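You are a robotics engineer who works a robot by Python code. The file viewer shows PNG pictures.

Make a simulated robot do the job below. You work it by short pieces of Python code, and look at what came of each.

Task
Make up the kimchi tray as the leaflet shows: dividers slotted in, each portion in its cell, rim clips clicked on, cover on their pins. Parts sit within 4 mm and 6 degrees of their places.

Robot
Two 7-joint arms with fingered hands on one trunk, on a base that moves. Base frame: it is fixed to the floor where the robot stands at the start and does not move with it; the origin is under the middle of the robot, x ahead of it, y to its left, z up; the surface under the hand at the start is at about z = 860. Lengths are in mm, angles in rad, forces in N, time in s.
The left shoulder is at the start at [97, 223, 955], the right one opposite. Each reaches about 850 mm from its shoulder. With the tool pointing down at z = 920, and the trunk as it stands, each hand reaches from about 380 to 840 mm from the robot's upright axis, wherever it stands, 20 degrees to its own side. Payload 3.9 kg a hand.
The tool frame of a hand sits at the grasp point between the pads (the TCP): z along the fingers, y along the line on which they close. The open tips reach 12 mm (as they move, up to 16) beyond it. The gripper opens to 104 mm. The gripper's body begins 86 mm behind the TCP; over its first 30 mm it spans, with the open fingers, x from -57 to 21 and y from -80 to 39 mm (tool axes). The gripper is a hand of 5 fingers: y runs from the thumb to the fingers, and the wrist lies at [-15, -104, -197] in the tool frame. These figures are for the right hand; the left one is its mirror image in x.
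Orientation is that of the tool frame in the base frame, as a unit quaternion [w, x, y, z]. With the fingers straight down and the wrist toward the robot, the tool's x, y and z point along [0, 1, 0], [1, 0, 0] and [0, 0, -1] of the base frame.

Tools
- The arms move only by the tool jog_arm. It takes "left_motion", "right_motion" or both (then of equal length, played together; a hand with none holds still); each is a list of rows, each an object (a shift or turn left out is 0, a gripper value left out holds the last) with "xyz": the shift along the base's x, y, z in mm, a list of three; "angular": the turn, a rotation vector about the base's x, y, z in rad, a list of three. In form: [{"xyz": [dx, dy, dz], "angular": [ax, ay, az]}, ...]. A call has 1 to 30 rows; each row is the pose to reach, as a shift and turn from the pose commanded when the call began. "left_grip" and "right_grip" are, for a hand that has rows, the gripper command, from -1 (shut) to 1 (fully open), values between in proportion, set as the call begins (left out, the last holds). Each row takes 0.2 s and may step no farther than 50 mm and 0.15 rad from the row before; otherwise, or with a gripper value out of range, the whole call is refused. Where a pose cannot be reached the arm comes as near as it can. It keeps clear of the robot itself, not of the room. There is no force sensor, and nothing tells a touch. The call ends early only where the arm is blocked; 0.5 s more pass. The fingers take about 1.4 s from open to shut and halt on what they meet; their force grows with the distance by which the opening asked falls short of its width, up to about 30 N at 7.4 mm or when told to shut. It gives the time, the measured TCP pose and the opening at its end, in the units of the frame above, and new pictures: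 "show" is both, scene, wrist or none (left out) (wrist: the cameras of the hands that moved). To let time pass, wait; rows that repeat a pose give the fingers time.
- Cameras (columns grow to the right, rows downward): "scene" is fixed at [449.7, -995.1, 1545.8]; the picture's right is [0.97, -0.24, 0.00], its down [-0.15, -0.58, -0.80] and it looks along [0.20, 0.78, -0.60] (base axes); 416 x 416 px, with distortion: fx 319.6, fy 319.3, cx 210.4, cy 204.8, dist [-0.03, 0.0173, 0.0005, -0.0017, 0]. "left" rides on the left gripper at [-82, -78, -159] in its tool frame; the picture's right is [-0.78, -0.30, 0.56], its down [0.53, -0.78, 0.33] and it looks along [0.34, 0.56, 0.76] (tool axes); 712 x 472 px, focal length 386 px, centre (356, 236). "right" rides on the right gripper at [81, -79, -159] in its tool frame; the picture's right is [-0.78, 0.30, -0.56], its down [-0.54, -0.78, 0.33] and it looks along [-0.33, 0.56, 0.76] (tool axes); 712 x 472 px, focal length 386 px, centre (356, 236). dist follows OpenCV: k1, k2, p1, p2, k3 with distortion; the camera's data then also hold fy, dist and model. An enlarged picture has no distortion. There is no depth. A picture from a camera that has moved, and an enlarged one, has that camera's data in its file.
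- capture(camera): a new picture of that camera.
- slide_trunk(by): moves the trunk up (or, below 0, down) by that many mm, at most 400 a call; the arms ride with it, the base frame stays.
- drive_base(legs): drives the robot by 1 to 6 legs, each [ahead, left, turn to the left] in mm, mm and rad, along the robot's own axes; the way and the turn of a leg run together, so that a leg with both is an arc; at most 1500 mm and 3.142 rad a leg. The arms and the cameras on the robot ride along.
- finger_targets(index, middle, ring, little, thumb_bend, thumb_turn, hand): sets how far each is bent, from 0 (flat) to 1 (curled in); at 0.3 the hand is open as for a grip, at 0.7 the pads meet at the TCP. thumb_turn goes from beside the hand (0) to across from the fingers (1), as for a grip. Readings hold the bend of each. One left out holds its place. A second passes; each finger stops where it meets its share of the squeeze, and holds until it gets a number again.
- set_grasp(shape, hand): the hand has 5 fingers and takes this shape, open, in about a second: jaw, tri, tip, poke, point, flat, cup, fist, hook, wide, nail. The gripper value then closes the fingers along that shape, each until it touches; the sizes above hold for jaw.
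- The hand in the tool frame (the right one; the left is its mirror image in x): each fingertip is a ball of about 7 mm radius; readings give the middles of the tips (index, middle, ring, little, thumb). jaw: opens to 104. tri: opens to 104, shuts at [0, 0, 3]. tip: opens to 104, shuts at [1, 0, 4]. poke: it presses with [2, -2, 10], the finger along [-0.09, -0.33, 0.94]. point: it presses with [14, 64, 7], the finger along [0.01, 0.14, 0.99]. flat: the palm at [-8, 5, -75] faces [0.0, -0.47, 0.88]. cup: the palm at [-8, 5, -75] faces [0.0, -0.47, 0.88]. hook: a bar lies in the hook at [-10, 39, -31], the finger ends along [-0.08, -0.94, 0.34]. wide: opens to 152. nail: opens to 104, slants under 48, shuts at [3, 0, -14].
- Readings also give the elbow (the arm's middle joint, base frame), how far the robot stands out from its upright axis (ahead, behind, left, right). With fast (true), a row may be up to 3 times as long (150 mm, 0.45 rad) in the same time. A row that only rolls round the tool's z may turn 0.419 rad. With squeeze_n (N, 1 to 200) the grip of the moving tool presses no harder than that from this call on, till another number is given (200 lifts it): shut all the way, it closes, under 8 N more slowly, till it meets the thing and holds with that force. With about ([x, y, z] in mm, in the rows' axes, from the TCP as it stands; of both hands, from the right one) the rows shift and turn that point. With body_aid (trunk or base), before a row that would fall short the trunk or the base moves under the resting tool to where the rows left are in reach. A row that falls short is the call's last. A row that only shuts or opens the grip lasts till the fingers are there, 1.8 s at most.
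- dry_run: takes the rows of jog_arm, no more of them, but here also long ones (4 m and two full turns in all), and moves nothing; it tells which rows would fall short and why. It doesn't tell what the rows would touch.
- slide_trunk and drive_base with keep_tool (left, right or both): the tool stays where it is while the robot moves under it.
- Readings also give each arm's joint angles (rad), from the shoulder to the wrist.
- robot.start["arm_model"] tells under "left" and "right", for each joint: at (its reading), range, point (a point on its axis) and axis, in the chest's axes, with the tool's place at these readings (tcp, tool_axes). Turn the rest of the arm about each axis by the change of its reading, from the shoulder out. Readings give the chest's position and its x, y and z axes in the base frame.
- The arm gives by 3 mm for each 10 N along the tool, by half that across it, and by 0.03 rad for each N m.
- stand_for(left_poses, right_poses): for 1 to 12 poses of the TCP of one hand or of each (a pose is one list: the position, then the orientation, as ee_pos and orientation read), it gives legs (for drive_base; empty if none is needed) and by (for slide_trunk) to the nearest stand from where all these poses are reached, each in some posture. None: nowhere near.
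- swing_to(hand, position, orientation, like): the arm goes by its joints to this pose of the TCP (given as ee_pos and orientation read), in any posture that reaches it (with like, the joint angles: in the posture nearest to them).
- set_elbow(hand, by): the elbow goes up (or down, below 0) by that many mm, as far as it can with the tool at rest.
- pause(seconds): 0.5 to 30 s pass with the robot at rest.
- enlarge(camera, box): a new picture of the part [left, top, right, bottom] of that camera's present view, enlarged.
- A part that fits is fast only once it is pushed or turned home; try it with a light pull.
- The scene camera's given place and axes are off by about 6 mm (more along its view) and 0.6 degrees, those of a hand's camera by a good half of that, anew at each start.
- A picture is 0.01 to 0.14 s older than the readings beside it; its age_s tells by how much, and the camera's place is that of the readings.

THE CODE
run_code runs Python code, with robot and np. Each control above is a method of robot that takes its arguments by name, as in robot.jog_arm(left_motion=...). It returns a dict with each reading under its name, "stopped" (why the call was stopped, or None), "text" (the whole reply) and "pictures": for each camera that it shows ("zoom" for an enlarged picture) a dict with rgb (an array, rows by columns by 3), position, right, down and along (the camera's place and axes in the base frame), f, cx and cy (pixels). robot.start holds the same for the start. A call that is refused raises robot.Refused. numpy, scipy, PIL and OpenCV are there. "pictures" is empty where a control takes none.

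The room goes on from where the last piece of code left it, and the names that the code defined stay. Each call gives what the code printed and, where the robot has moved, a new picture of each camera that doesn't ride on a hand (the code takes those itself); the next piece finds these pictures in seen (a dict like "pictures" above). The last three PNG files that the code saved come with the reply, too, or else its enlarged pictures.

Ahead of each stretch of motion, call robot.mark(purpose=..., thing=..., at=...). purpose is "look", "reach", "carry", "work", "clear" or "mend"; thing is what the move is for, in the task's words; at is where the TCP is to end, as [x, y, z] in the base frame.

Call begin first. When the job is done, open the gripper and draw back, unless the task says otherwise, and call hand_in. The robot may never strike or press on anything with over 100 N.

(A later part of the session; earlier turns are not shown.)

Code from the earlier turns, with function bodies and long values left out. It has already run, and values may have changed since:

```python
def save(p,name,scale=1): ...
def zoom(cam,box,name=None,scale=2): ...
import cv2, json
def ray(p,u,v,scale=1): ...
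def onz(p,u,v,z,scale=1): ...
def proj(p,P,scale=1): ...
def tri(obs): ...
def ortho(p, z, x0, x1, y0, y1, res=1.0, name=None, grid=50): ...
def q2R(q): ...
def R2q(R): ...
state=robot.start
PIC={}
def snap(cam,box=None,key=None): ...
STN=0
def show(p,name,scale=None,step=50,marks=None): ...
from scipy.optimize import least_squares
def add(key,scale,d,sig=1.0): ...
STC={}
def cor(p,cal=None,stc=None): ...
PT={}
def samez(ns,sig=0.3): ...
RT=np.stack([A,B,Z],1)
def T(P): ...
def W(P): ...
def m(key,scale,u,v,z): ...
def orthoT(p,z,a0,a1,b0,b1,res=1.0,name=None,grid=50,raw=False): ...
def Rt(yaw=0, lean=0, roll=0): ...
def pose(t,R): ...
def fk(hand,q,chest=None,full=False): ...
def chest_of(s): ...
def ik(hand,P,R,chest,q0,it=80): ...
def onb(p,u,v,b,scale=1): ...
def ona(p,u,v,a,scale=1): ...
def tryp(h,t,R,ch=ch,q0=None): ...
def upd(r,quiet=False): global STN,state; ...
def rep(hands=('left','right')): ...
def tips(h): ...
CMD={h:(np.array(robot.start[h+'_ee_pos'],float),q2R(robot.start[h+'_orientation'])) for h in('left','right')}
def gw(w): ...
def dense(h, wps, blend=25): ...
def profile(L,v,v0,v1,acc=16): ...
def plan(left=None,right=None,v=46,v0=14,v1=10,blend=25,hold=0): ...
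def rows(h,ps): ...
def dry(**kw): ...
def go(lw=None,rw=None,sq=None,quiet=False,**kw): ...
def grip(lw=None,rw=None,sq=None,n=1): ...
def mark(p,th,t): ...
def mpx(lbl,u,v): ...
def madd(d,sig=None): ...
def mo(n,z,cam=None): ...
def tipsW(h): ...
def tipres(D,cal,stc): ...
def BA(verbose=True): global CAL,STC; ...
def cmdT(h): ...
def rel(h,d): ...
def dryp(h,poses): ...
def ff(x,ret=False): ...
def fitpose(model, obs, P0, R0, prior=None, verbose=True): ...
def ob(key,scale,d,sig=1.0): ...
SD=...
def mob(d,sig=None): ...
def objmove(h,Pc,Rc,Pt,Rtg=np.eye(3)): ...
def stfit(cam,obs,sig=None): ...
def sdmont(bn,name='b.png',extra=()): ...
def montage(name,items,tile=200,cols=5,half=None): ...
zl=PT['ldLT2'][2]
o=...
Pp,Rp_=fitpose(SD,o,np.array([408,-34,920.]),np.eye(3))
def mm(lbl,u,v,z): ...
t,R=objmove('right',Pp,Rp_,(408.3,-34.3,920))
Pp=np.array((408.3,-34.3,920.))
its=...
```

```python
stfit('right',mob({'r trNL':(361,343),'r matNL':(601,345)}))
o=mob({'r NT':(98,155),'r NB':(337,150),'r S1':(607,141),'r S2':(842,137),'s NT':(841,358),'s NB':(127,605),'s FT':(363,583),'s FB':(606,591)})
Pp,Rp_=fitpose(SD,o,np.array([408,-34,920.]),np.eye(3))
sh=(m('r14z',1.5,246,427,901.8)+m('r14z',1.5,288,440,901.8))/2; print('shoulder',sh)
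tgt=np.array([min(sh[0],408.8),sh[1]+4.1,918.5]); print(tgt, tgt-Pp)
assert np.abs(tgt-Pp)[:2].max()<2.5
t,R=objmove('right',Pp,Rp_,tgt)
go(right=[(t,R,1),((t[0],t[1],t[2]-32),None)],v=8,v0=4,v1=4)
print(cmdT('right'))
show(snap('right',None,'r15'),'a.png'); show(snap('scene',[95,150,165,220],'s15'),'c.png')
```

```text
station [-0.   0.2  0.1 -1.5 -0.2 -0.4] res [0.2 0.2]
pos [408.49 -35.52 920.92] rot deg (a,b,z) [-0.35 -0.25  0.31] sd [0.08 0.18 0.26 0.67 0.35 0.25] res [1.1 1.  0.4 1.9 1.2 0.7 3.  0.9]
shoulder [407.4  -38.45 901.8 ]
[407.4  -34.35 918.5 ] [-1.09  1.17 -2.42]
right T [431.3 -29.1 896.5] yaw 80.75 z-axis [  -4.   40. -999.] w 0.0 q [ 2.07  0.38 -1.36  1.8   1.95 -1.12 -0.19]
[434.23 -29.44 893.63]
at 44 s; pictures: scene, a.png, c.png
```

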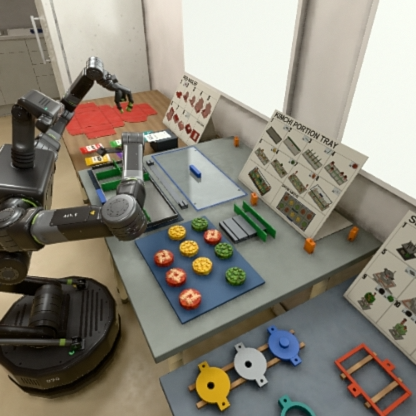

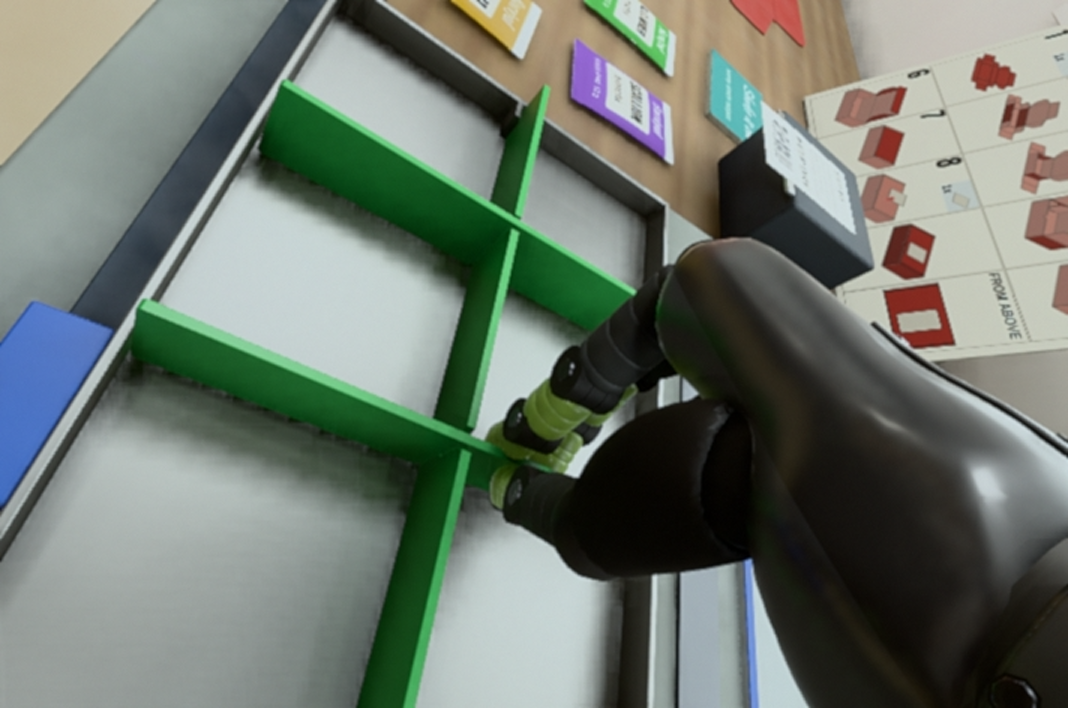

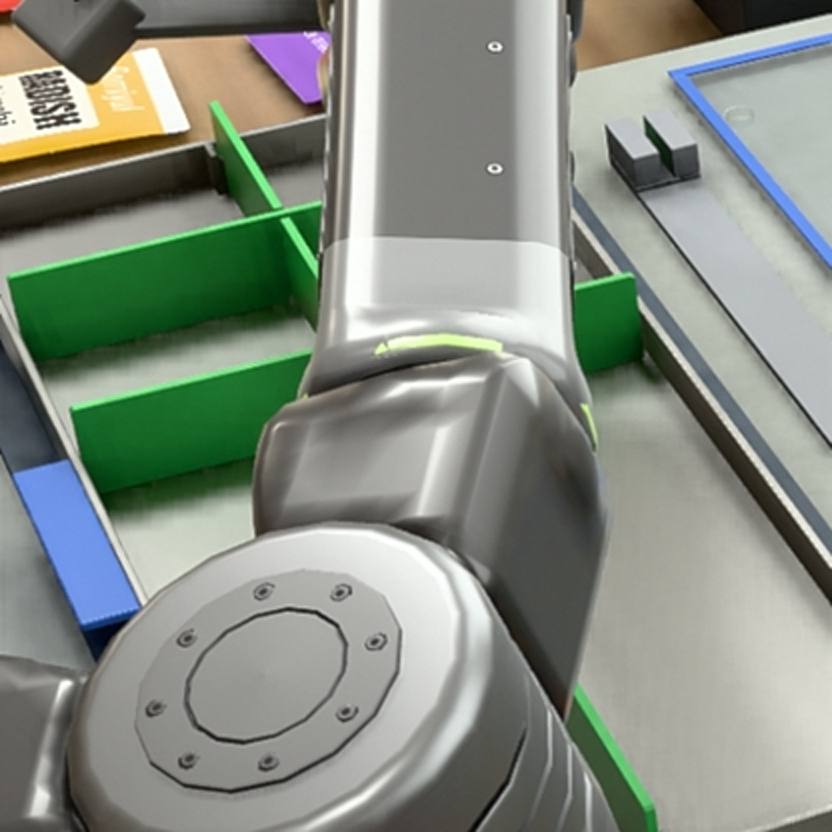

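```python
mark('clear','short divider 2',(434,-29,950))
grip(rw=19)
montage('a.png',[('scene',n,W(np.array(SD[n])+(408.3,-34.3,886))) for n in('NT','FT')]+[('right',n,W(np.array(SD[n])+(408.3,-34.3,886))) for n in('NT','NB')],cols=4)
mark('reach','short divider 3',(692,-469,893))
go(right=[(rel('right',(0,0,58)),None,22),((680,-455,950),Rt(2),25),((692,-469,925),Rt(),10),((692,-469,893.5),None)],v0=12,v1=6)
print(tips('right')[[0,1,4]])
grip(rw=0.2,sq=14)
print(tips('right')[[0,1,4]],state['right_fingertips'],state['right_bend'])
show(snap('right',[100,130,450,370],'r16'),'b.png')
```

```text
right T [433.4 -29.1 895.2] yaw 80.64 z-axis [  -4.   40. -999.] w 20.0 q [ 2.07  0.38 -1.37  1.8   1.95 -1.12 -0.19]
right T [ 691.3 -468.4  896.9] yaw -0.24 z-axis [   -4.    -1. -1000.] w 20.0 q [ 2.09  0.46 -1.51  0.61  1.61 -1.18 -0.09]
[[ 708.08 -460.7   892.92]
 [ 707.9  -477.5   892.33]
 [ 672.65 -468.25  893.78]]
right T [ 691.8 -467.9  897.3] yaw -0.24 z-axis [   -3.     0. -1000.] w 0.1 q [ 2.09  0.46 -1.51  0.61  1.61 -1.18 -0.09]
[[ 696.41 -459.36  891.89]
 [ 696.54 -477.56  892.88]
 [ 683.78 -467.71  893.42]] [[8.6, 4.6, 5.4], [-9.6, 4.8, 4.4], [-24.7, -6.6, -56.3], [-36.1, -8.0, -64.8], [0.2, -8.0, 3.9]] [0.69, 0.7, 0.96, 0.98, 0.69, 1.0]
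at 51 s; pictures: scene, a.png, b.png
```

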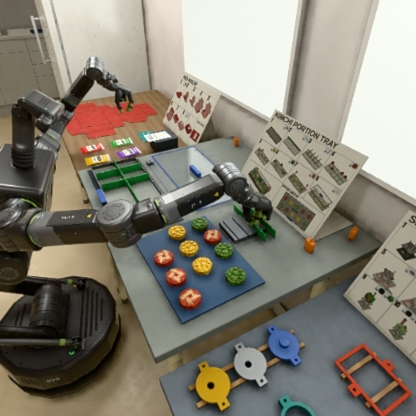

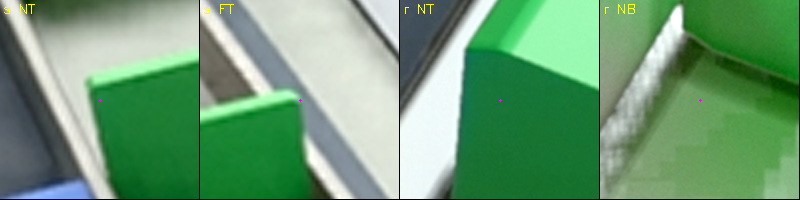

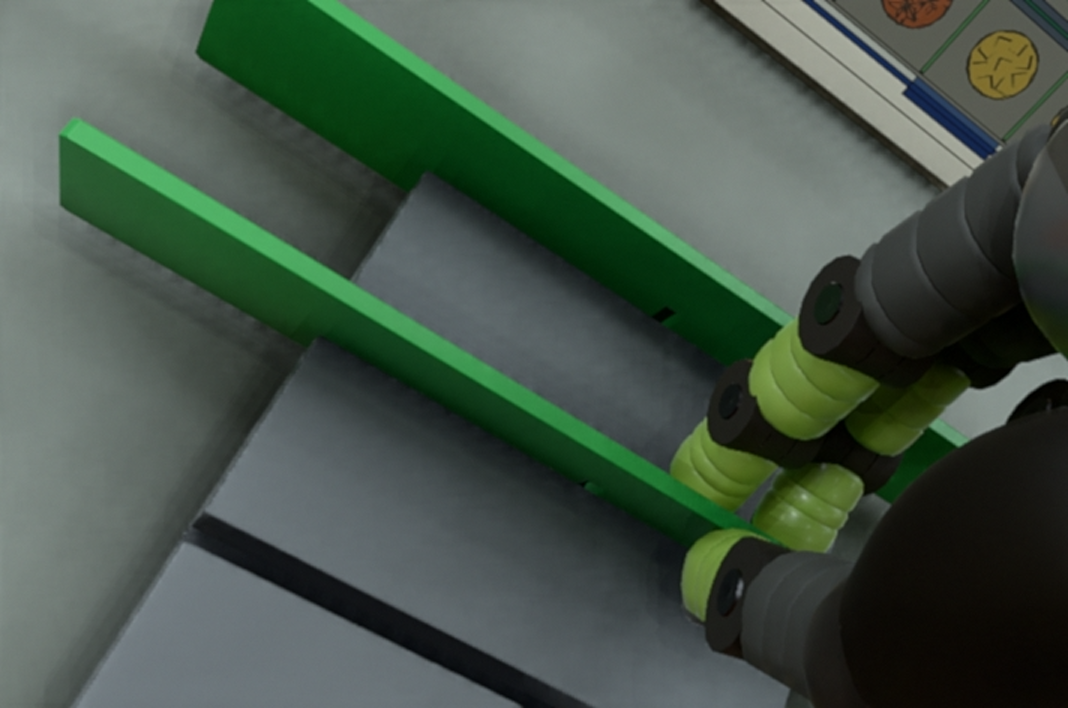

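```python
mark('carry','short divider 3',(433,-122,896))
go(right=[(rel('right',(0,0,50)),None,20),((455,-150,950),Rt(86),25),((433.5,-122,930),Rt(88))],v0=10,v1=7)
print(tips('right')[[0,1,4]],state['right_fingertips'])
show(snap('right',None,'r17'),'a.png')
show(snap('right',[255,260,365,350],'r17z'),'b.png')
show(snap('scene',[105,160,175,230],'s17'),'c.png')
```

```text
right T [ 431.4 -121.9  931. ] yaw 88.01 z-axis [    1.    -6. -1000.] w 0.1 q [ 2.09  0.54 -1.28  1.74  2.13 -1.35 -0.49]
[[ 423.27 -117.62  926.56]
 [ 440.9  -116.83  927.98]
 [ 430.92 -130.48  929.65]] [[8.3, 4.0, 4.4], [-9.3, 5.4, 3.0], [-25.4, -4.8, -65.6], [-37.1, -5.8, -69.6], [0.2, -8.6, 1.4]]
at 55 s; pictures: scene, a.png, b.png, c.png
```

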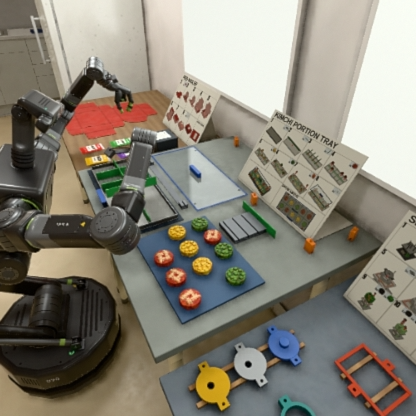

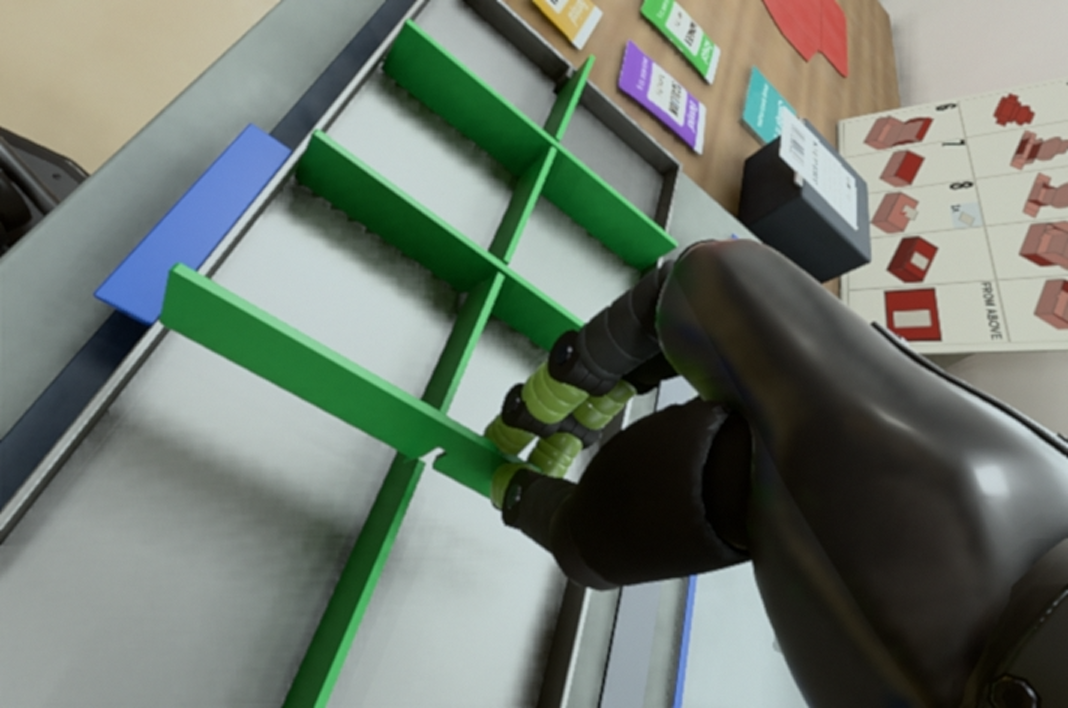

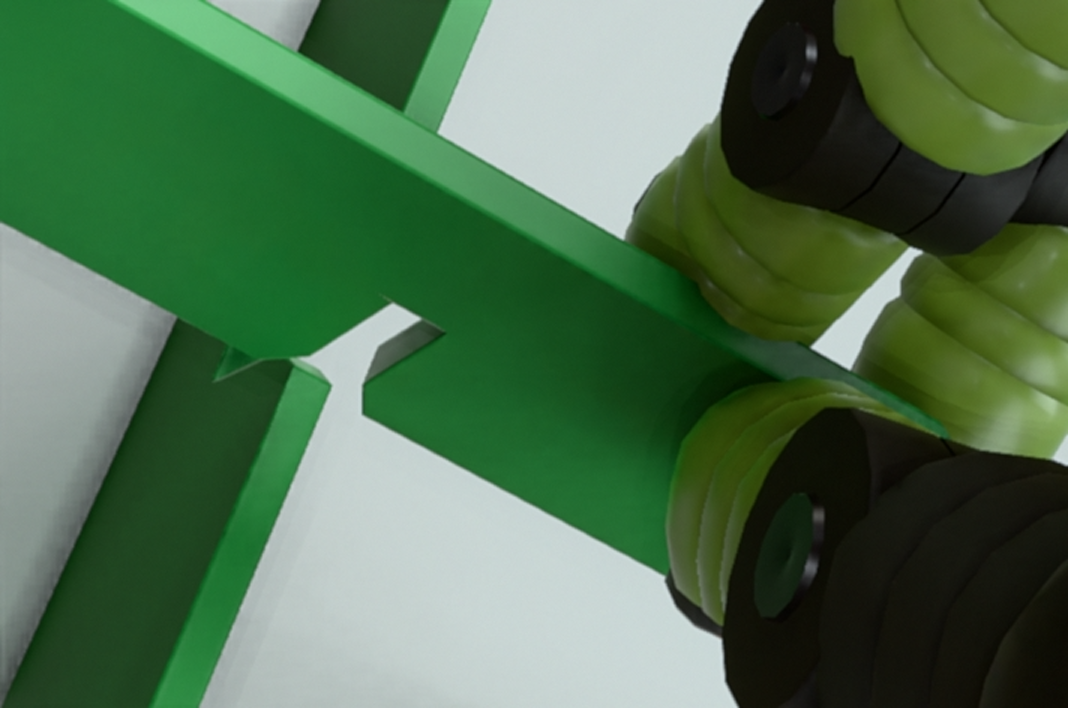

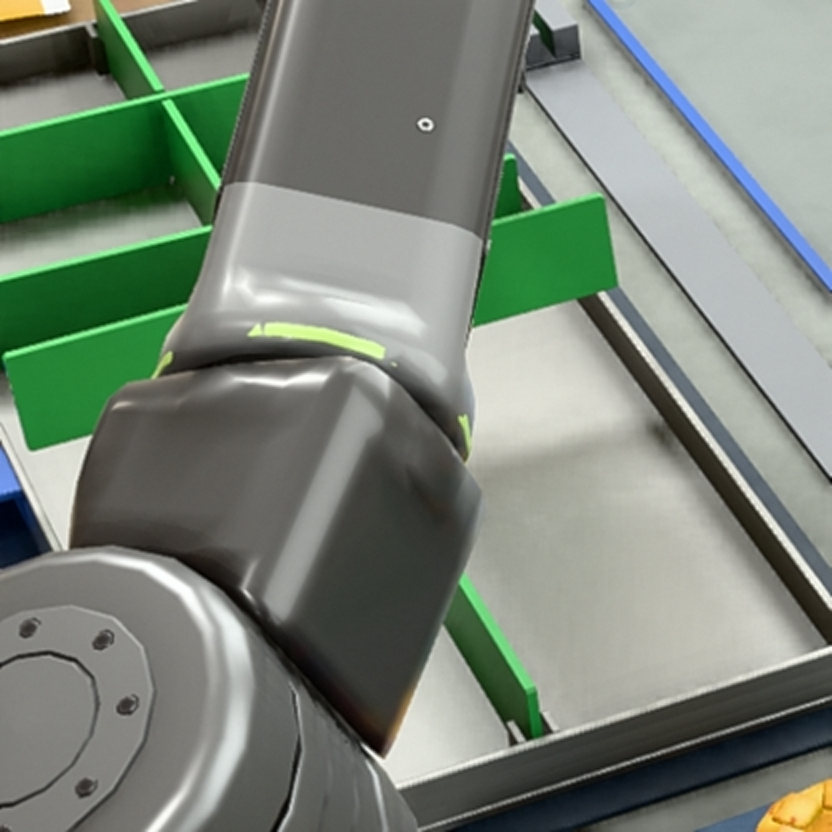

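```python
o=ob('r17',1.5,dict(NT=(171,271),NB=(160,320)))+ob('r17z',1.5,dict(S1=(256,361),S2=(363,413)),2)+ob('s17',2,dict(NT=(4,356),NB=(28,452),FT=(603,196),FB=(618,287)),0.7)
Pp,Rp_=fitpose(SD,o,np.array([408,-123,920.]),np.eye(3))
PT['trFL']=W((502.4,147.4,885.7))
montage('a.png',[('right',n,W(Rp_@np.array(SD[n])+Pp)) for n in('NT','NB')]+[('right',n,PT[n]) for n in('trFL','ldLT2','yp2','x4')]+[('scene',n,W(Rp_@np.array(SD[n])+Pp)) for n in('NT','NB','FT','FB')]+[('right','d2NT',W((318.3,-34.6,901.5))),('right','d1NT',W((318.3,54,901.5)))],cols=6,tile=180)
```

```text
pos [ 406.33 -127.63  920.67] rot deg (a,b,z) [-5.82 -1.4  -1.49] sd [0.17 0.34 0.37 1.79 0.55 0.66] res [4.1 1.7 1.4 1.7 2.1 0.1 1.4 0.8]
at 55 s; pictures: a.png
```

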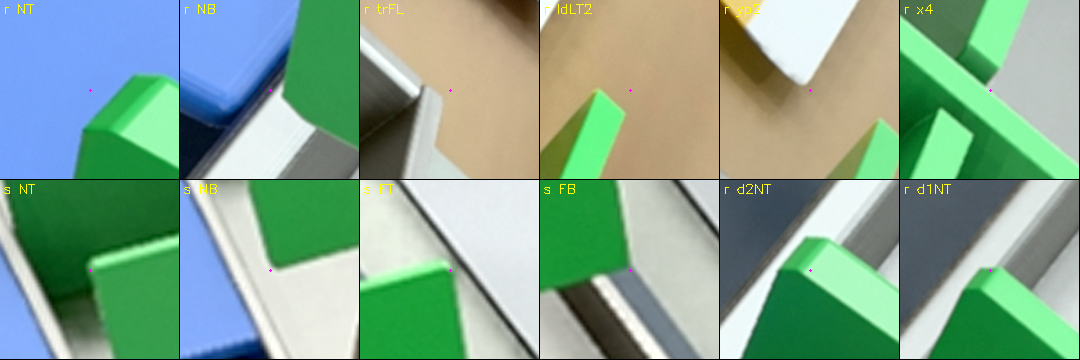

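```python
stfit('right',mob({'r ldLT2':(611,102),'r yp2':(805,85)}))
o=mob({'r NT':(90,130),'r NB':(282,99),'s NT':(89,265),'s NB':(272,269),'s FT':(449,264),'s FB':(630,267)})+ob('r17z',1.5,dict(S1=(256,361),S2=(363,413)),2)
Pp,Rp_=fitpose(SD,o,np.array([408,-123,920.]),np.eye(3))
print('bottom centre',Rp_@np.array([0,0,-15.5])+Pp)
sh=(m('r17z',1.5,293,367,901.8)+m('r17z',1.5,331,386,901.8))/2; print('shoulder',sh, 'd2NT',mm('r d2NT',786,269,901.8),'d1NT',mm('r d1NT',968,289,901.8),'x4',mm('r x4',940,108,901.8),mm('r x4',973,133,901.8))
```

```text
station [ 0.8 -0.8 -0.5 -1.5  1.1 -0.5] res [1.7 1.8]
pos [ 406.98 -127.02  920.4 ] rot deg (a,b,z) [-4.43 -1.49 -1.36] sd [0.11 0.21 0.28 0.78 0.38 0.32] res [2.2 0.7 2.3 0.6 1.9 0.6 1.3 0.9]
bottom centre [ 407.37 -128.22  904.95]
shoulder [ 408.15 -128.1   901.8 ] d2NT [317.7 -34.4 901.8] d1NT [318.4  52.3 901.8] x4 [406.7  51.4 901.8] [409.8  51.6 901.8]
at 55 s; pictures: none, as the robot has not moved
```

```python
t,R=objmove('right',Pp,Rp_,(408.2,-124,919.5))
go(right=[(t,R,2),((t[0],t[1],t[2]-33.5),None)],v=9,v0=8,v1=4)
print(cmdT('right'))
show(snap('right',None,'r18'),'a.png'); show(snap('scene',[105,160,175,230],'s18'),'c.png')
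```

```text
right T [ 433.2 -119.3  898.3] yaw 89.11 z-axis [ -26.   80. -996.] w 0.1 q [ 1.98  0.58 -1.29  1.77  2.13 -1.28 -0.56]
[ 434.84 -119.08  895.3 ]
at 56 s; pictures: scene, a.png, c.png
```

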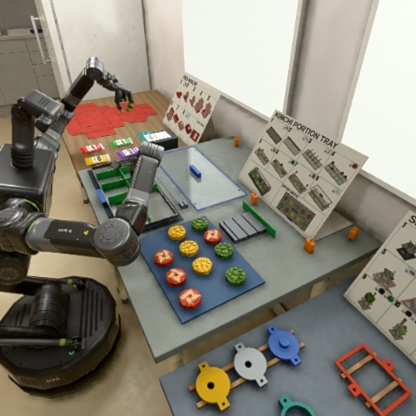

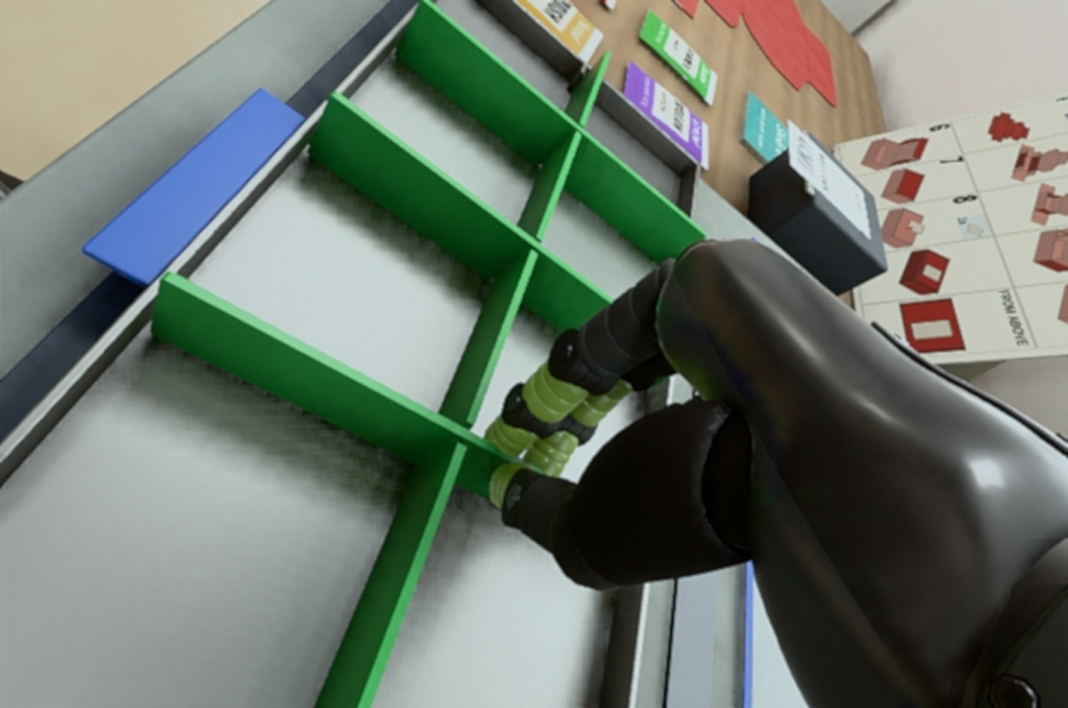

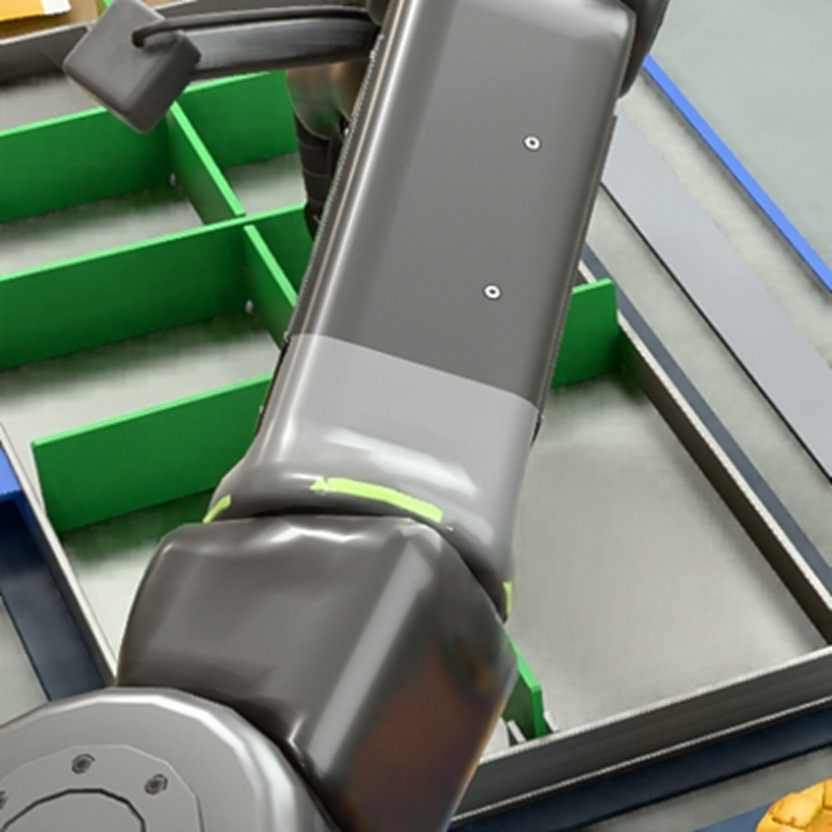

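```python
print('div3 ends',m('s18',2,32,443,901.5),m('s18',2,613,280,901.5))
mark('clear','short divider 3',(435,-119,950))
grip(rw=19)
mark('reach','short divider 4',(728,-469,893))
go(right=[(rel('right',(0,0,56)),None,22),((675,-450,955),Rt(2))],v0=12,v1=14)
OFF={'right':np.array([-1.3,0.7,2.2]),'left':np.array([-0.5,1.5,2.0])}
def resync(hands=('left','right')):
    for h in hands: CMD[h]=(np.array(state[h+'_ee_pos'],float)-W(OFF[h]),q2R(state[h+'_orientation']))
r=upd(robot.drive_base(legs=[[0,0,0.245]],keep_tool='right')); resync(); print(r['robot x, y, heading'],r['chest position'],r['stands out'])
r=dry(right=[((728,-469,930),Rt(),10),((728,-469,893.5),None)]); print(W((728,-469,893.5)))
show(snap('right',None,'r19'),'a.png')
montage('b.png',[('right',n,PT[n]) for n in('s4LT','pinA','cvFR','pinB')],cols=4)
show(snap('scene',[85,140,205,260],'s19'),'c.png')
```

```text
div3 ends [ 319.2 -122.3  901.5] [ 499.9 -118.8  901.5]
right T [ 433.5 -118.7  897.3] yaw 89.11 z-axis [ -28.   78. -997.] w 16.9 q [ 1.98  0.58 -1.29  1.77  2.13 -1.28 -0.56]
right T [ 673.3 -450.9  958.1] yaw 2.21 z-axis [   -6.     1. -1000.] w 16.9 q [ 2.22  0.48 -1.54  0.66  1.67 -1.28 -0.08]
left T [ 433.8  493.7 1012.9] yaw 34.73 z-axis [   -8.    -4. -1000.] w 20.1 q [ 2.57  1.42 -1.44  1.83  1.32 -1.94  0.81]
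right T [ 675.8 -446.9  956.4] yaw 2.53 z-axis [    2.     1. -1000.] w 16.9 q [ 2.28  0.95 -1.58  1.04  1.57 -1.32  0.06]
[-2.9, -2.1, 0.251] [58.5, 14.6, 968.4] [729.0, 447.0, 608.0, 540.0]
dry: every row is in reach
right fingertips at the last pose, as now bent (base frame): [[831.0, -265.0, 892.0], [837.0, -282.0, 892.0], [817.0, -303.0, 951.0], [818.0, -314.0, 958.0], [801.0, -282.0, 893.0]]
[ 820.08 -278.23  893.5 ]
at 64 s; pictures: scene, a.png, b.png, c.png
```

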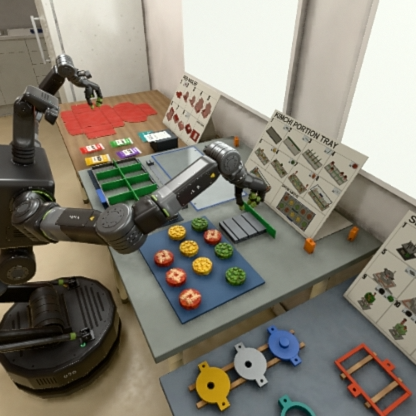

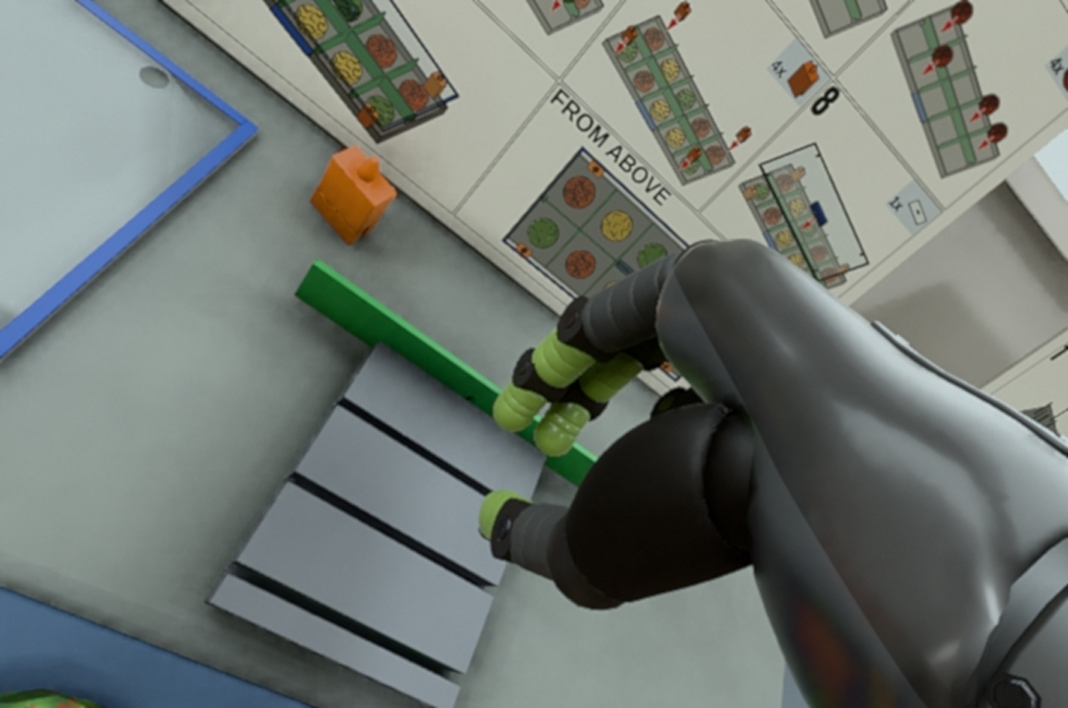

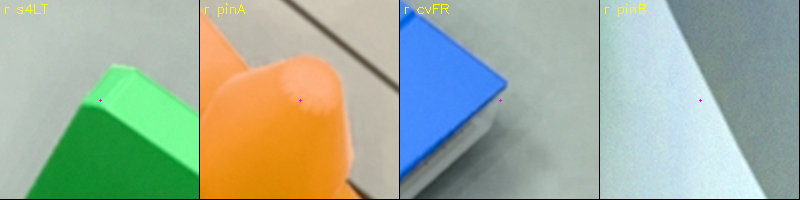

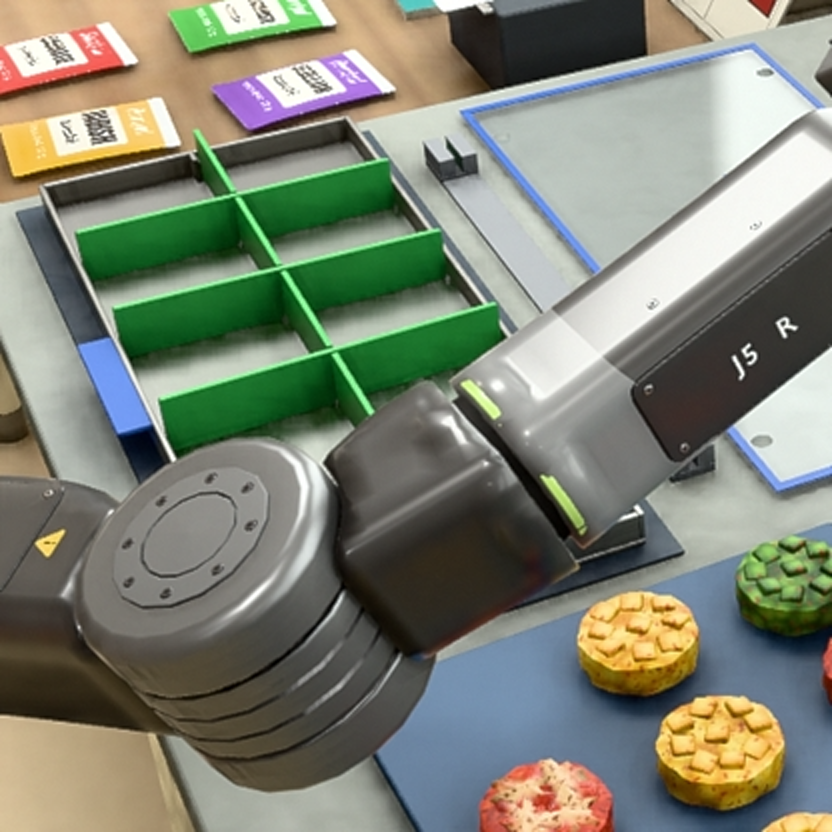

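```python
print([ (m('s19',2,*a,901.5),m('s19',2,*b,901.5)) for a,b in(((77,231),(389,159)),((113,308),(441,231)),((160,400),(497,303)))])
go(right=[((727.3,-469,930),Rt(),10),((727.3,-469,893.5),None)],v0=14,v1=6,v=30)
print(tips('right')[[0,1,4]])
grip(rw=0.2,sq=14)
print(tips('right')[[0,1,4]],state['right_fingertips'])
if state['right_gripper_width']<3:
    mark('carry','short divider 4',(433,-210,896))
    go(right=[(rel('right',(0,0,50)),None,20),((460,-235,950),Rt(86,0,0),25),((434,-209,931),Rt(88,3))],v0=10,v1=7)
    print(tips('right')[[0,1,4]],state['right_fingertips'])
    show(snap('right',None,'r20'),'a.png')
    show(snap('right',[255,260,365,350],'r20z'),'b.png')
    show(snap('scene',[110,170,180,240],'s20'),'c.png')
```

```text
[(array([319.8,  57.8, 901.5]), array([499.6,  55.8, 901.5])), (array([318.7, -30. , 901.5]), array([498.6, -35.6, 901.5])), (array([ 319.2, -124.8,  901.5]), array([ 499.6, -119.3,  901.5]))]
right T [ 726.5 -468.3  896. ] yaw 0.17 z-axis [    3.    -0. -1000.] w 16.9 q [ 2.13  0.83 -1.54  0.77  1.57 -1.19 -0.06]
[[ 742.93 -458.65  891.44]
 [ 743.49 -477.04  891.45]
 [ 709.06 -468.65  892.95]]
right T [ 726.9 -468.5  896. ] yaw 0.17 z-axis [    3.    -0. -1000.] w 0.0 q [ 2.13  0.83 -1.54  0.77  1.57 -1.19 -0.06]
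[[ 732.6  -458.37  890.41]
 [ 734.35 -477.37  892.22]
 [ 719.72 -468.11  892.78]] [[10.1, 5.7, 5.6], [-8.9, 7.4, 3.8], [-24.5, -7.4, -57.2], [-35.5, -8.0, -64.4], [0.4, -7.2, 3.2]]
right T [ 431.3 -208.4  935.8] yaw 87.89 z-axis [  -0.   55. -999.] w 0.0 q [ 2.13  1.16 -1.32  1.91  2.28 -1.43 -0.64]
[[ 423.02 -201.85  930.76]
 [ 440.46 -201.18  932.39]
 [ 432.06 -214.7   932.35]] [[8.5, 6.0, 5.4], [-8.9, 7.4, 3.8], [-26.3, -5.4, -65.0], [-36.9, -4.9, -70.0], [-1.0, -6.4, 3.1]]
at 70 s; pictures: scene, a.png, b.png, c.png
```

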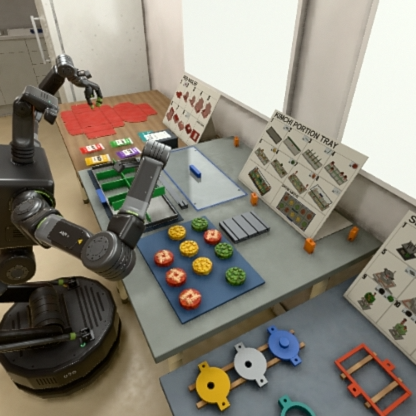

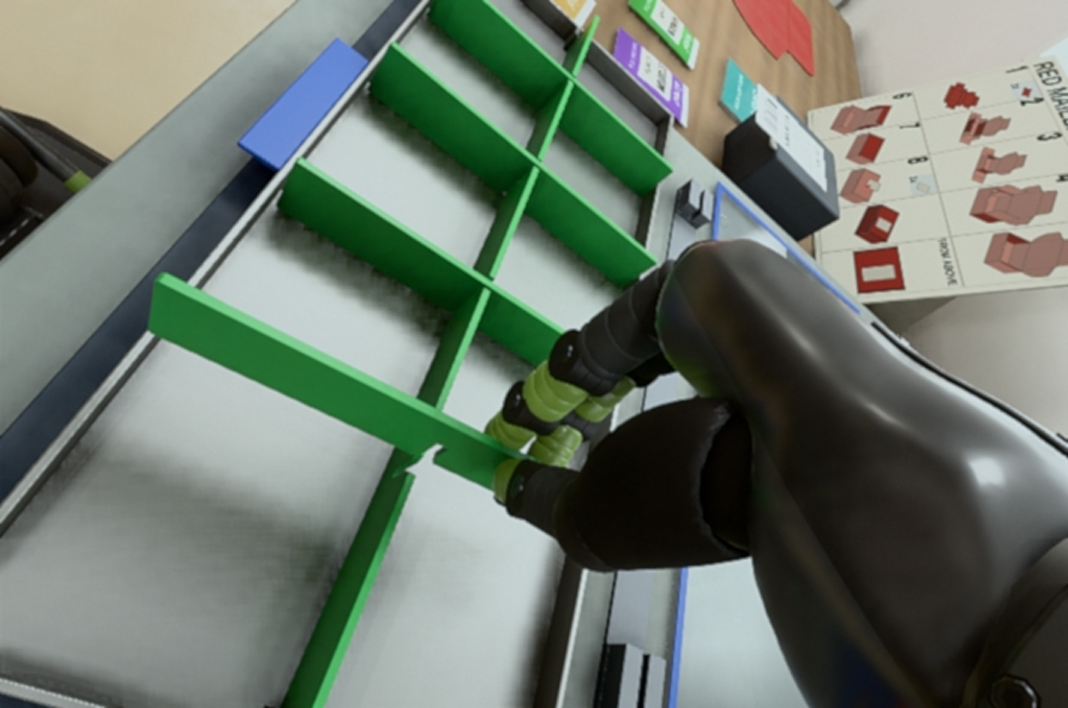

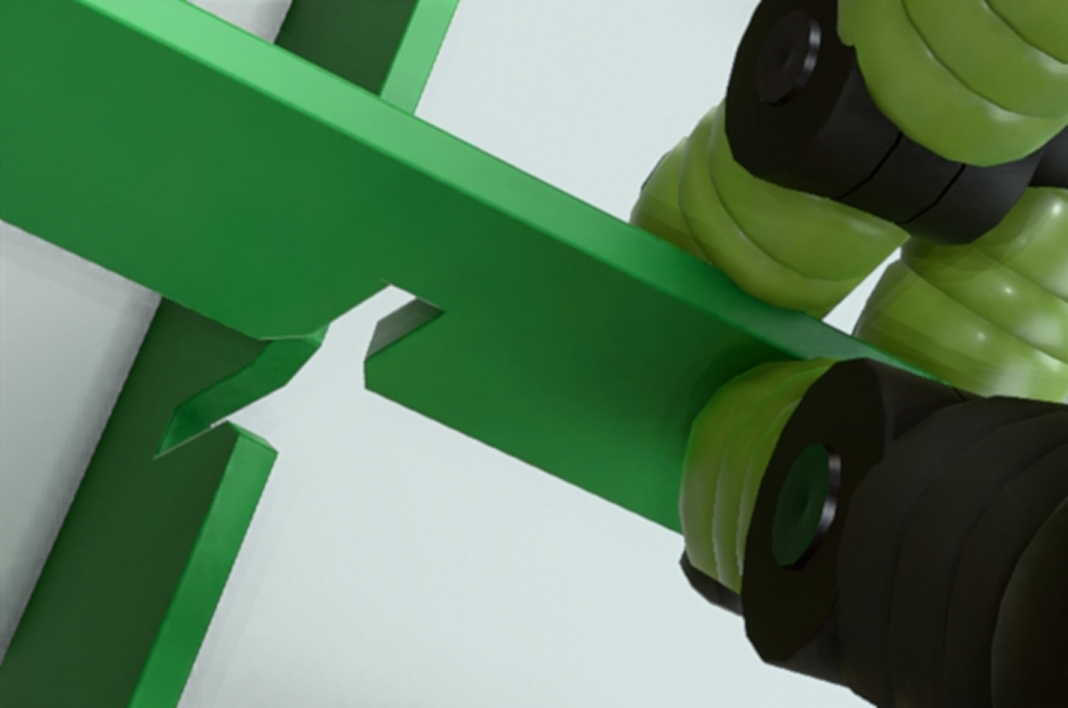

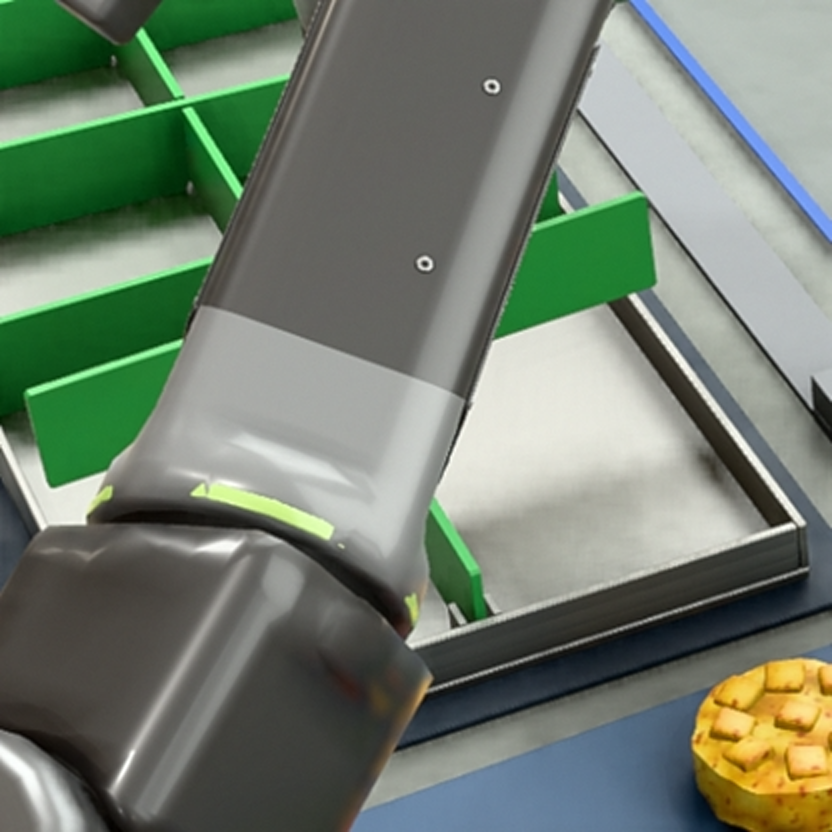

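```python
o=ob('r20',1.5,dict(NT=(154,281),NB=(148,329)))+ob('r20z',1.5,dict(S1=(261,340),S2=(366,387)),2)+ob('s20',2,dict(NT=(24,394),NB=(50,487),FT=(645,194),FB=(657,285)),0.7)
Pp,Rp_=fitpose(SD,o,np.array([408,-213,920.]),np.eye(3))
montage('a.png',[('right',n,W(Rp_@np.array(SD[n])+Pp)) for n in('NT','NB')]+[('right',n,PT[n]) for n in('trFL','ldLT2','x4')]+[('scene',n,W(Rp_@np.array(SD[n])+Pp)) for n in('NT','NB','FT','FB')]+[('right','x2',W((408.3,-123,901.5)))],cols=5,tile=200)
```

```text
pos [ 406.38 -213.83  926.74] rot deg (a,b,z) [-1.76 -1.8   1.68] sd [0.16 0.31 0.35 1.43 0.5  0.59] res [4.9 1.8 1.3 1.4 1.6 0.3 0.7 0.9]
at 70 s; pictures: a.png
```

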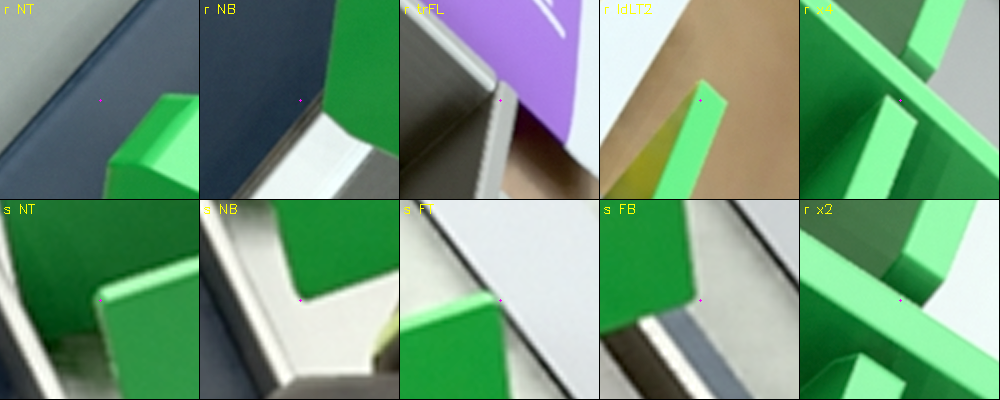

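```python
PT['x4a']=W((406.8,51.3,901.8)); PT['x4b']=W((409.8,51.4,901.8)); PT['x2a']=W((406.7,-128.1,901.8)); PT['x2b']=W((409.7,-128.1,901.8))
def mob2(lbl,n,u,v,s=2.0):
    k,_,x,y=mpx(lbl,u,v); return (k,n,x,y,s)
stfit('right',[mob2('r ldLT2','ldLT2',713,92),mob2('r x4','x4a',888,96),mob2('r x4','x4b',917,121),mob2('r x2','x2a',859,353),mob2('r x2','x2b',907,383)])
o=mob({'r NT':(114,160),'r NB':(321,116),'s NT':(94,297),'s NB':(301,302),'s FT':(497,295),'s FB':(696,299)})+ob('r20z',1.5,dict(S1=(261,340),S2=(366,387)),2)
Pp,Rp_=fitpose(SD,o,np.array([408,-213,920.]),np.eye(3))
print('bottom centre',Rp_@np.array([0,0,-15.5])+Pp)
sh=(m('r20z',1.5,240,433,901.8)+m('r20z',1.5,277,453,901.8))/2; print('shoulder',sh)
tgt=np.array([sh[0],sh[1]+4.1,919.5]); print(tgt-Pp)
assert np.abs(tgt-Pp)[:2].max()<4
t,R=objmove('right',Pp,Rp_,tgt)
go(right=[(t,R,2),((t[0],t[1],t[2]-33.5),None)],v=9,v0=8,v1=4)
print(cmdT('right'))
show(snap('right',None,'r21'),'a.png'); show(snap('scene',[110,170,180,240],'s21'),'c.png')
```

```text
station [ 0.1 -0.9  0.7 -2.2 -2.6 -1.1] res [0.5 0.7 0.6 0.8 0.6]
pos [ 406.78 -212.92  925.42] rot deg (a,b,z) [-0.81 -1.67  2.12] sd [0.15 0.22 0.34 1.04 0.49 0.37] res [5.  0.8 3.9 0.8 3.1 1.  1.3 3.3]
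bottom centre [ 407.24 -213.13  909.93]
shoulder [ 408.05 -218.25  901.8 ]
[ 1.27 -1.23 -5.92]
right T [ 433.7 -209.6  897.9] yaw 85.88 z-axis [ -25.   71. -997.] w 0.0 q [ 2.04  1.2  -1.34  1.96  2.25 -1.35 -0.66]
[ 435.55 -211.32  890.83]
at 72 s; pictures: scene, a.png, c.png
```

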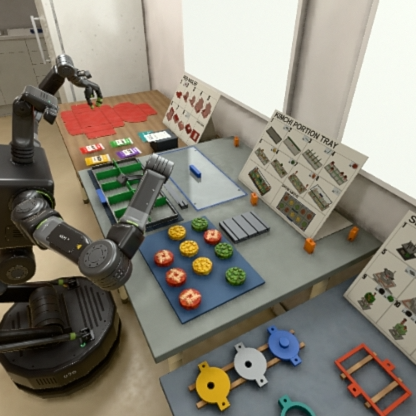

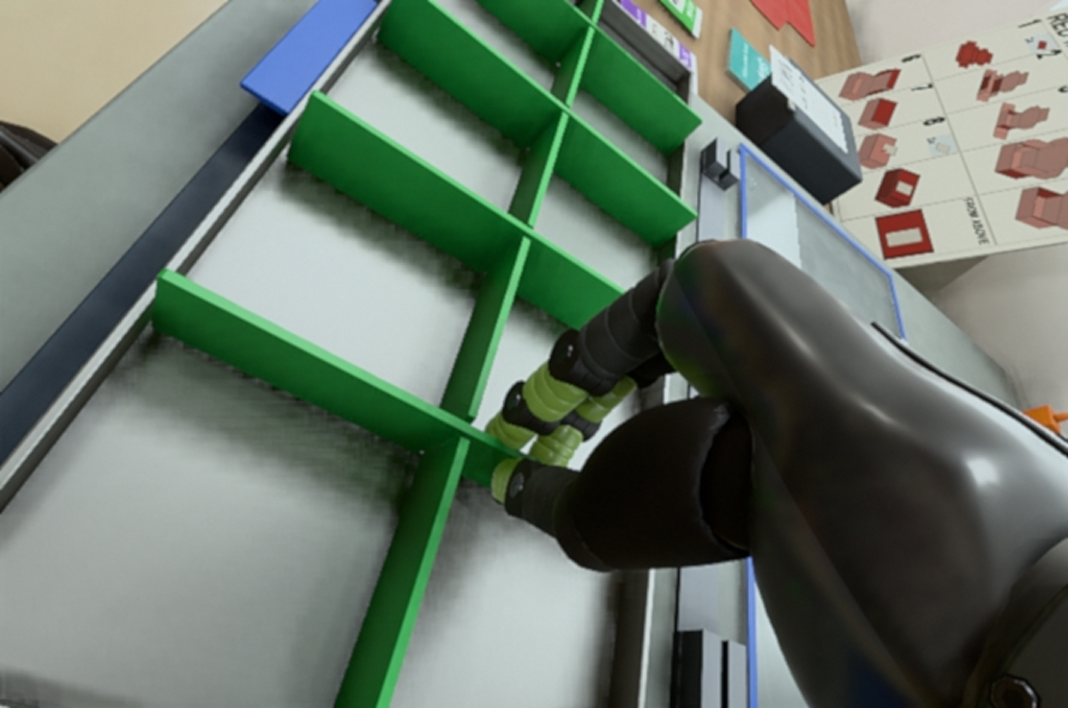

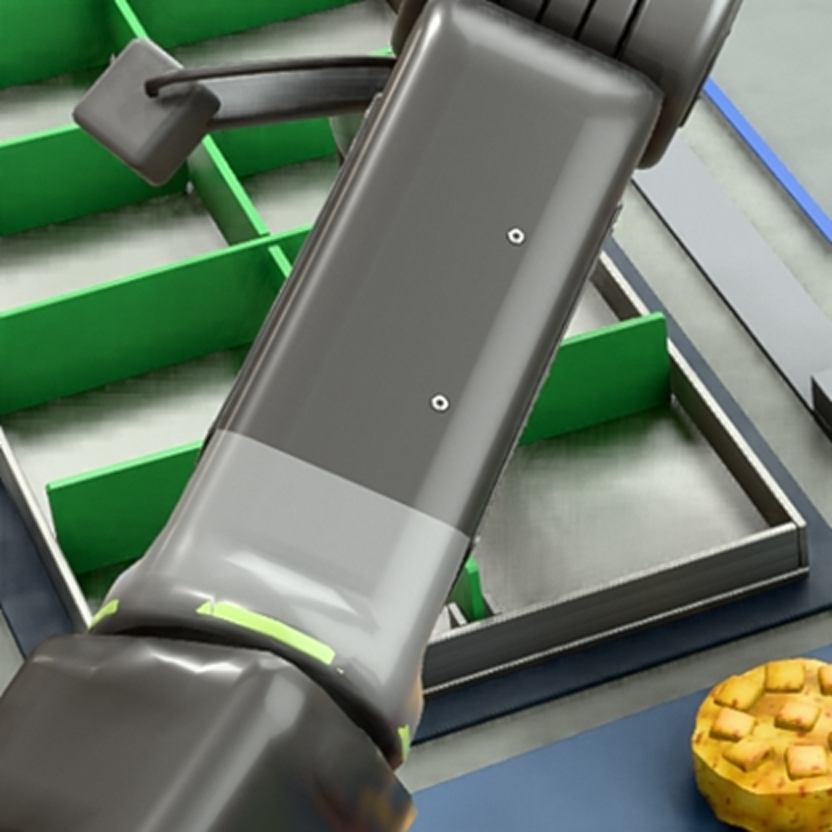

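```python
print('div4 ends',m('s21',2,48,486,901.5),m('s21',2,664,313,901.5), 'board',T(PT['bdFL']),T(PT['bdNL']))
snap('scene',[160,210,230,280],'sp1'); snap('scene',[190,225,260,295],'sp2'); snap('scene',[145,245,215,315],'sp3')
def bil(im,uv): return cv2.remap(im.astype(np.float32),uv[...,0].astype(np.float32),uv[...,1].astype(np.float32),cv2.INTER_LINEAR,borderValue=np.nan)
def silh(p,c,r,z0,z1,n=72):
    th=np.linspace(0,2*np.pi,n,endpoint=False)
    P=np.concatenate([np.stack([c[0]+r*np.cos(th),c[1]+r*np.sin(th),np.full(n,z)],1) for z in(z0,z1)])@RT.T
    return cv2.convexHull(proj(p,P).astype(np.float32))[:,0]
def edgepts(key,c,r=27.5,z0=870,z1=890,bg='blue'):
    p=cor(PIC[key]); hull=silh(p,c,r,z0,z1); ctr=hull.mean(0); rgb=p['rgb'].astype(np.float32)
    sc=(np.maximum(rgb[...,0],rgb[...,1])-rgb[...,2])/(rgb.max(2)+10)
    pts=[]; mmpx=p['f']/np.linalg.norm(W((c[0],c[1],z1))-p['position'])
    for i in range(len(hull)):
        h=hull[i]; d=(h-ctr)/np.linalg.norm(h-ctr); s=np.arange(-6*mmpx,6*mmpx,0.25)
        uv=h+s[:,None]*d
        if uv.min()<1 or uv[:,0].max()>rgb.shape[1]-2 or uv[:,1].max()>rgb.shape[0]-2: continue
        v=bil(sc,uv[None])[0]
        if v[-8:].max()>-0.05 or v[:8].min()<0.12: continue
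        thr=(v[-8:].mean()+min(v[:8].mean(),0.5))/2; j=np.where(v>thr)[0].max(); pts.append(uv[j])
    return np.array(pts),mmpx
def fitcyl(keys,c,z0,free=True,r=27.5,z1=890):
    x=np.array([c[0],c[1],r,z1],float)
    for it in range(3):
        E=[(k,)+edgepts(k,x[:2],x[2],z0,x[3]) for k in keys]; E=[e for e in E if len(e[1])>15]
        def f(y):
            res=[]
            for k,pts,s in E:
                h=silh(cor(PIC[k]),y[:2],y[2],z0,y[3],120).reshape(-1,1,2)
                res+=[cv2.pointPolygonTest(h,(float(u),float(v)),True)/s for u,v in pts]
            return np.array(res+([] if free else [(y[2]-r)*20,(y[3]-z1)*20]))
        s=least_squares(f,x,diff_step=None,x_scale=1,jac=lambda y:np.array([(f(y+0.1*e)-f(y-0.1*e))/0.2 for e in np.eye(4)]).T,loss='soft_l1',f_scale=0.5); x=s.x
    return x,[(e[0],len(e[1])) for e in E],np.std(s.fun)
PO=dict(G1=(540,-378),R4=(553,-448),G2=(550,-515),G3=(530,-610),Y1=(462,-380),Y2=(465,-459),Y3=(467,-538),R1=(387,-462),R2=(388,-541),R3=(391,-620))
zb=PT['bdFL'][2]
for n,c in PO.items():
    x,e,sd=fitcyl(['r0a','r0b','r0c','sp1','sp2','sp3'],c,zb); print(n,x.round(1),e,round(sd,2)); PO[n]=tuple(x[:2])
```

```text
div4 ends [ 318.  -208.2  901.5] [ 498.9 -210.3  901.5] board [ 586.43 -332.94  870.21] [ 339.3  -341.06  870.14]
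G1 [ 545.1 -377.6   25.8  887.7] [('r0a', 45), ('r0c', 62), ('sp1', 47), ('sp2', 25)] 0.84
R4 [ 553.4 -448.6   25.9  888.8] [('r0a', 54), ('r0c', 54), ('sp1', 43), ('sp2', 44)] 0.88
G2 [ 553.  -515.9   25.1  889.1] [('r0a', 39), ('sp1', 39), ('sp2', 52)] 1.05
G3 [ 531.6 -613.9   25.2  889.4] [('r0b', 69), ('sp2', 74)] 0.84
Y1 [ 465.  -380.4   26.1  888.2] [('r0a', 23), ('r0b', 31), ('r0c', 74), ('sp1', 56)] 0.85
Y2 [ 467.5 -459.6   25.8  889.1] [('r0b', 58), ('r0c', 51), ('sp1', 74), ('sp2', 33), ('sp3', 40)] 0.86
Y3 [ 470.  -539.    25.7  889. ] [('r0b', 74), ('sp1', 74), ('sp2', 74), ('sp3', 74)] 0.89
R1 [ 387.6 -462.2   25.7  889.4] [('r0b', 74), ('sp1', 45), ('sp3', 74)] 0.98
R2 [ 389.9 -542.5   25.7  890.4] [('r0b', 74), ('sp1', 38), ('sp3', 74)] 0.92
R3 [ 392.7 -622.1   25.3  891.1] [('r0b', 68), ('sp3', 74)] 0.97
at 72 s; pictures: 355_zoom.png, 356_zoom.png, 357_zoom.png
```

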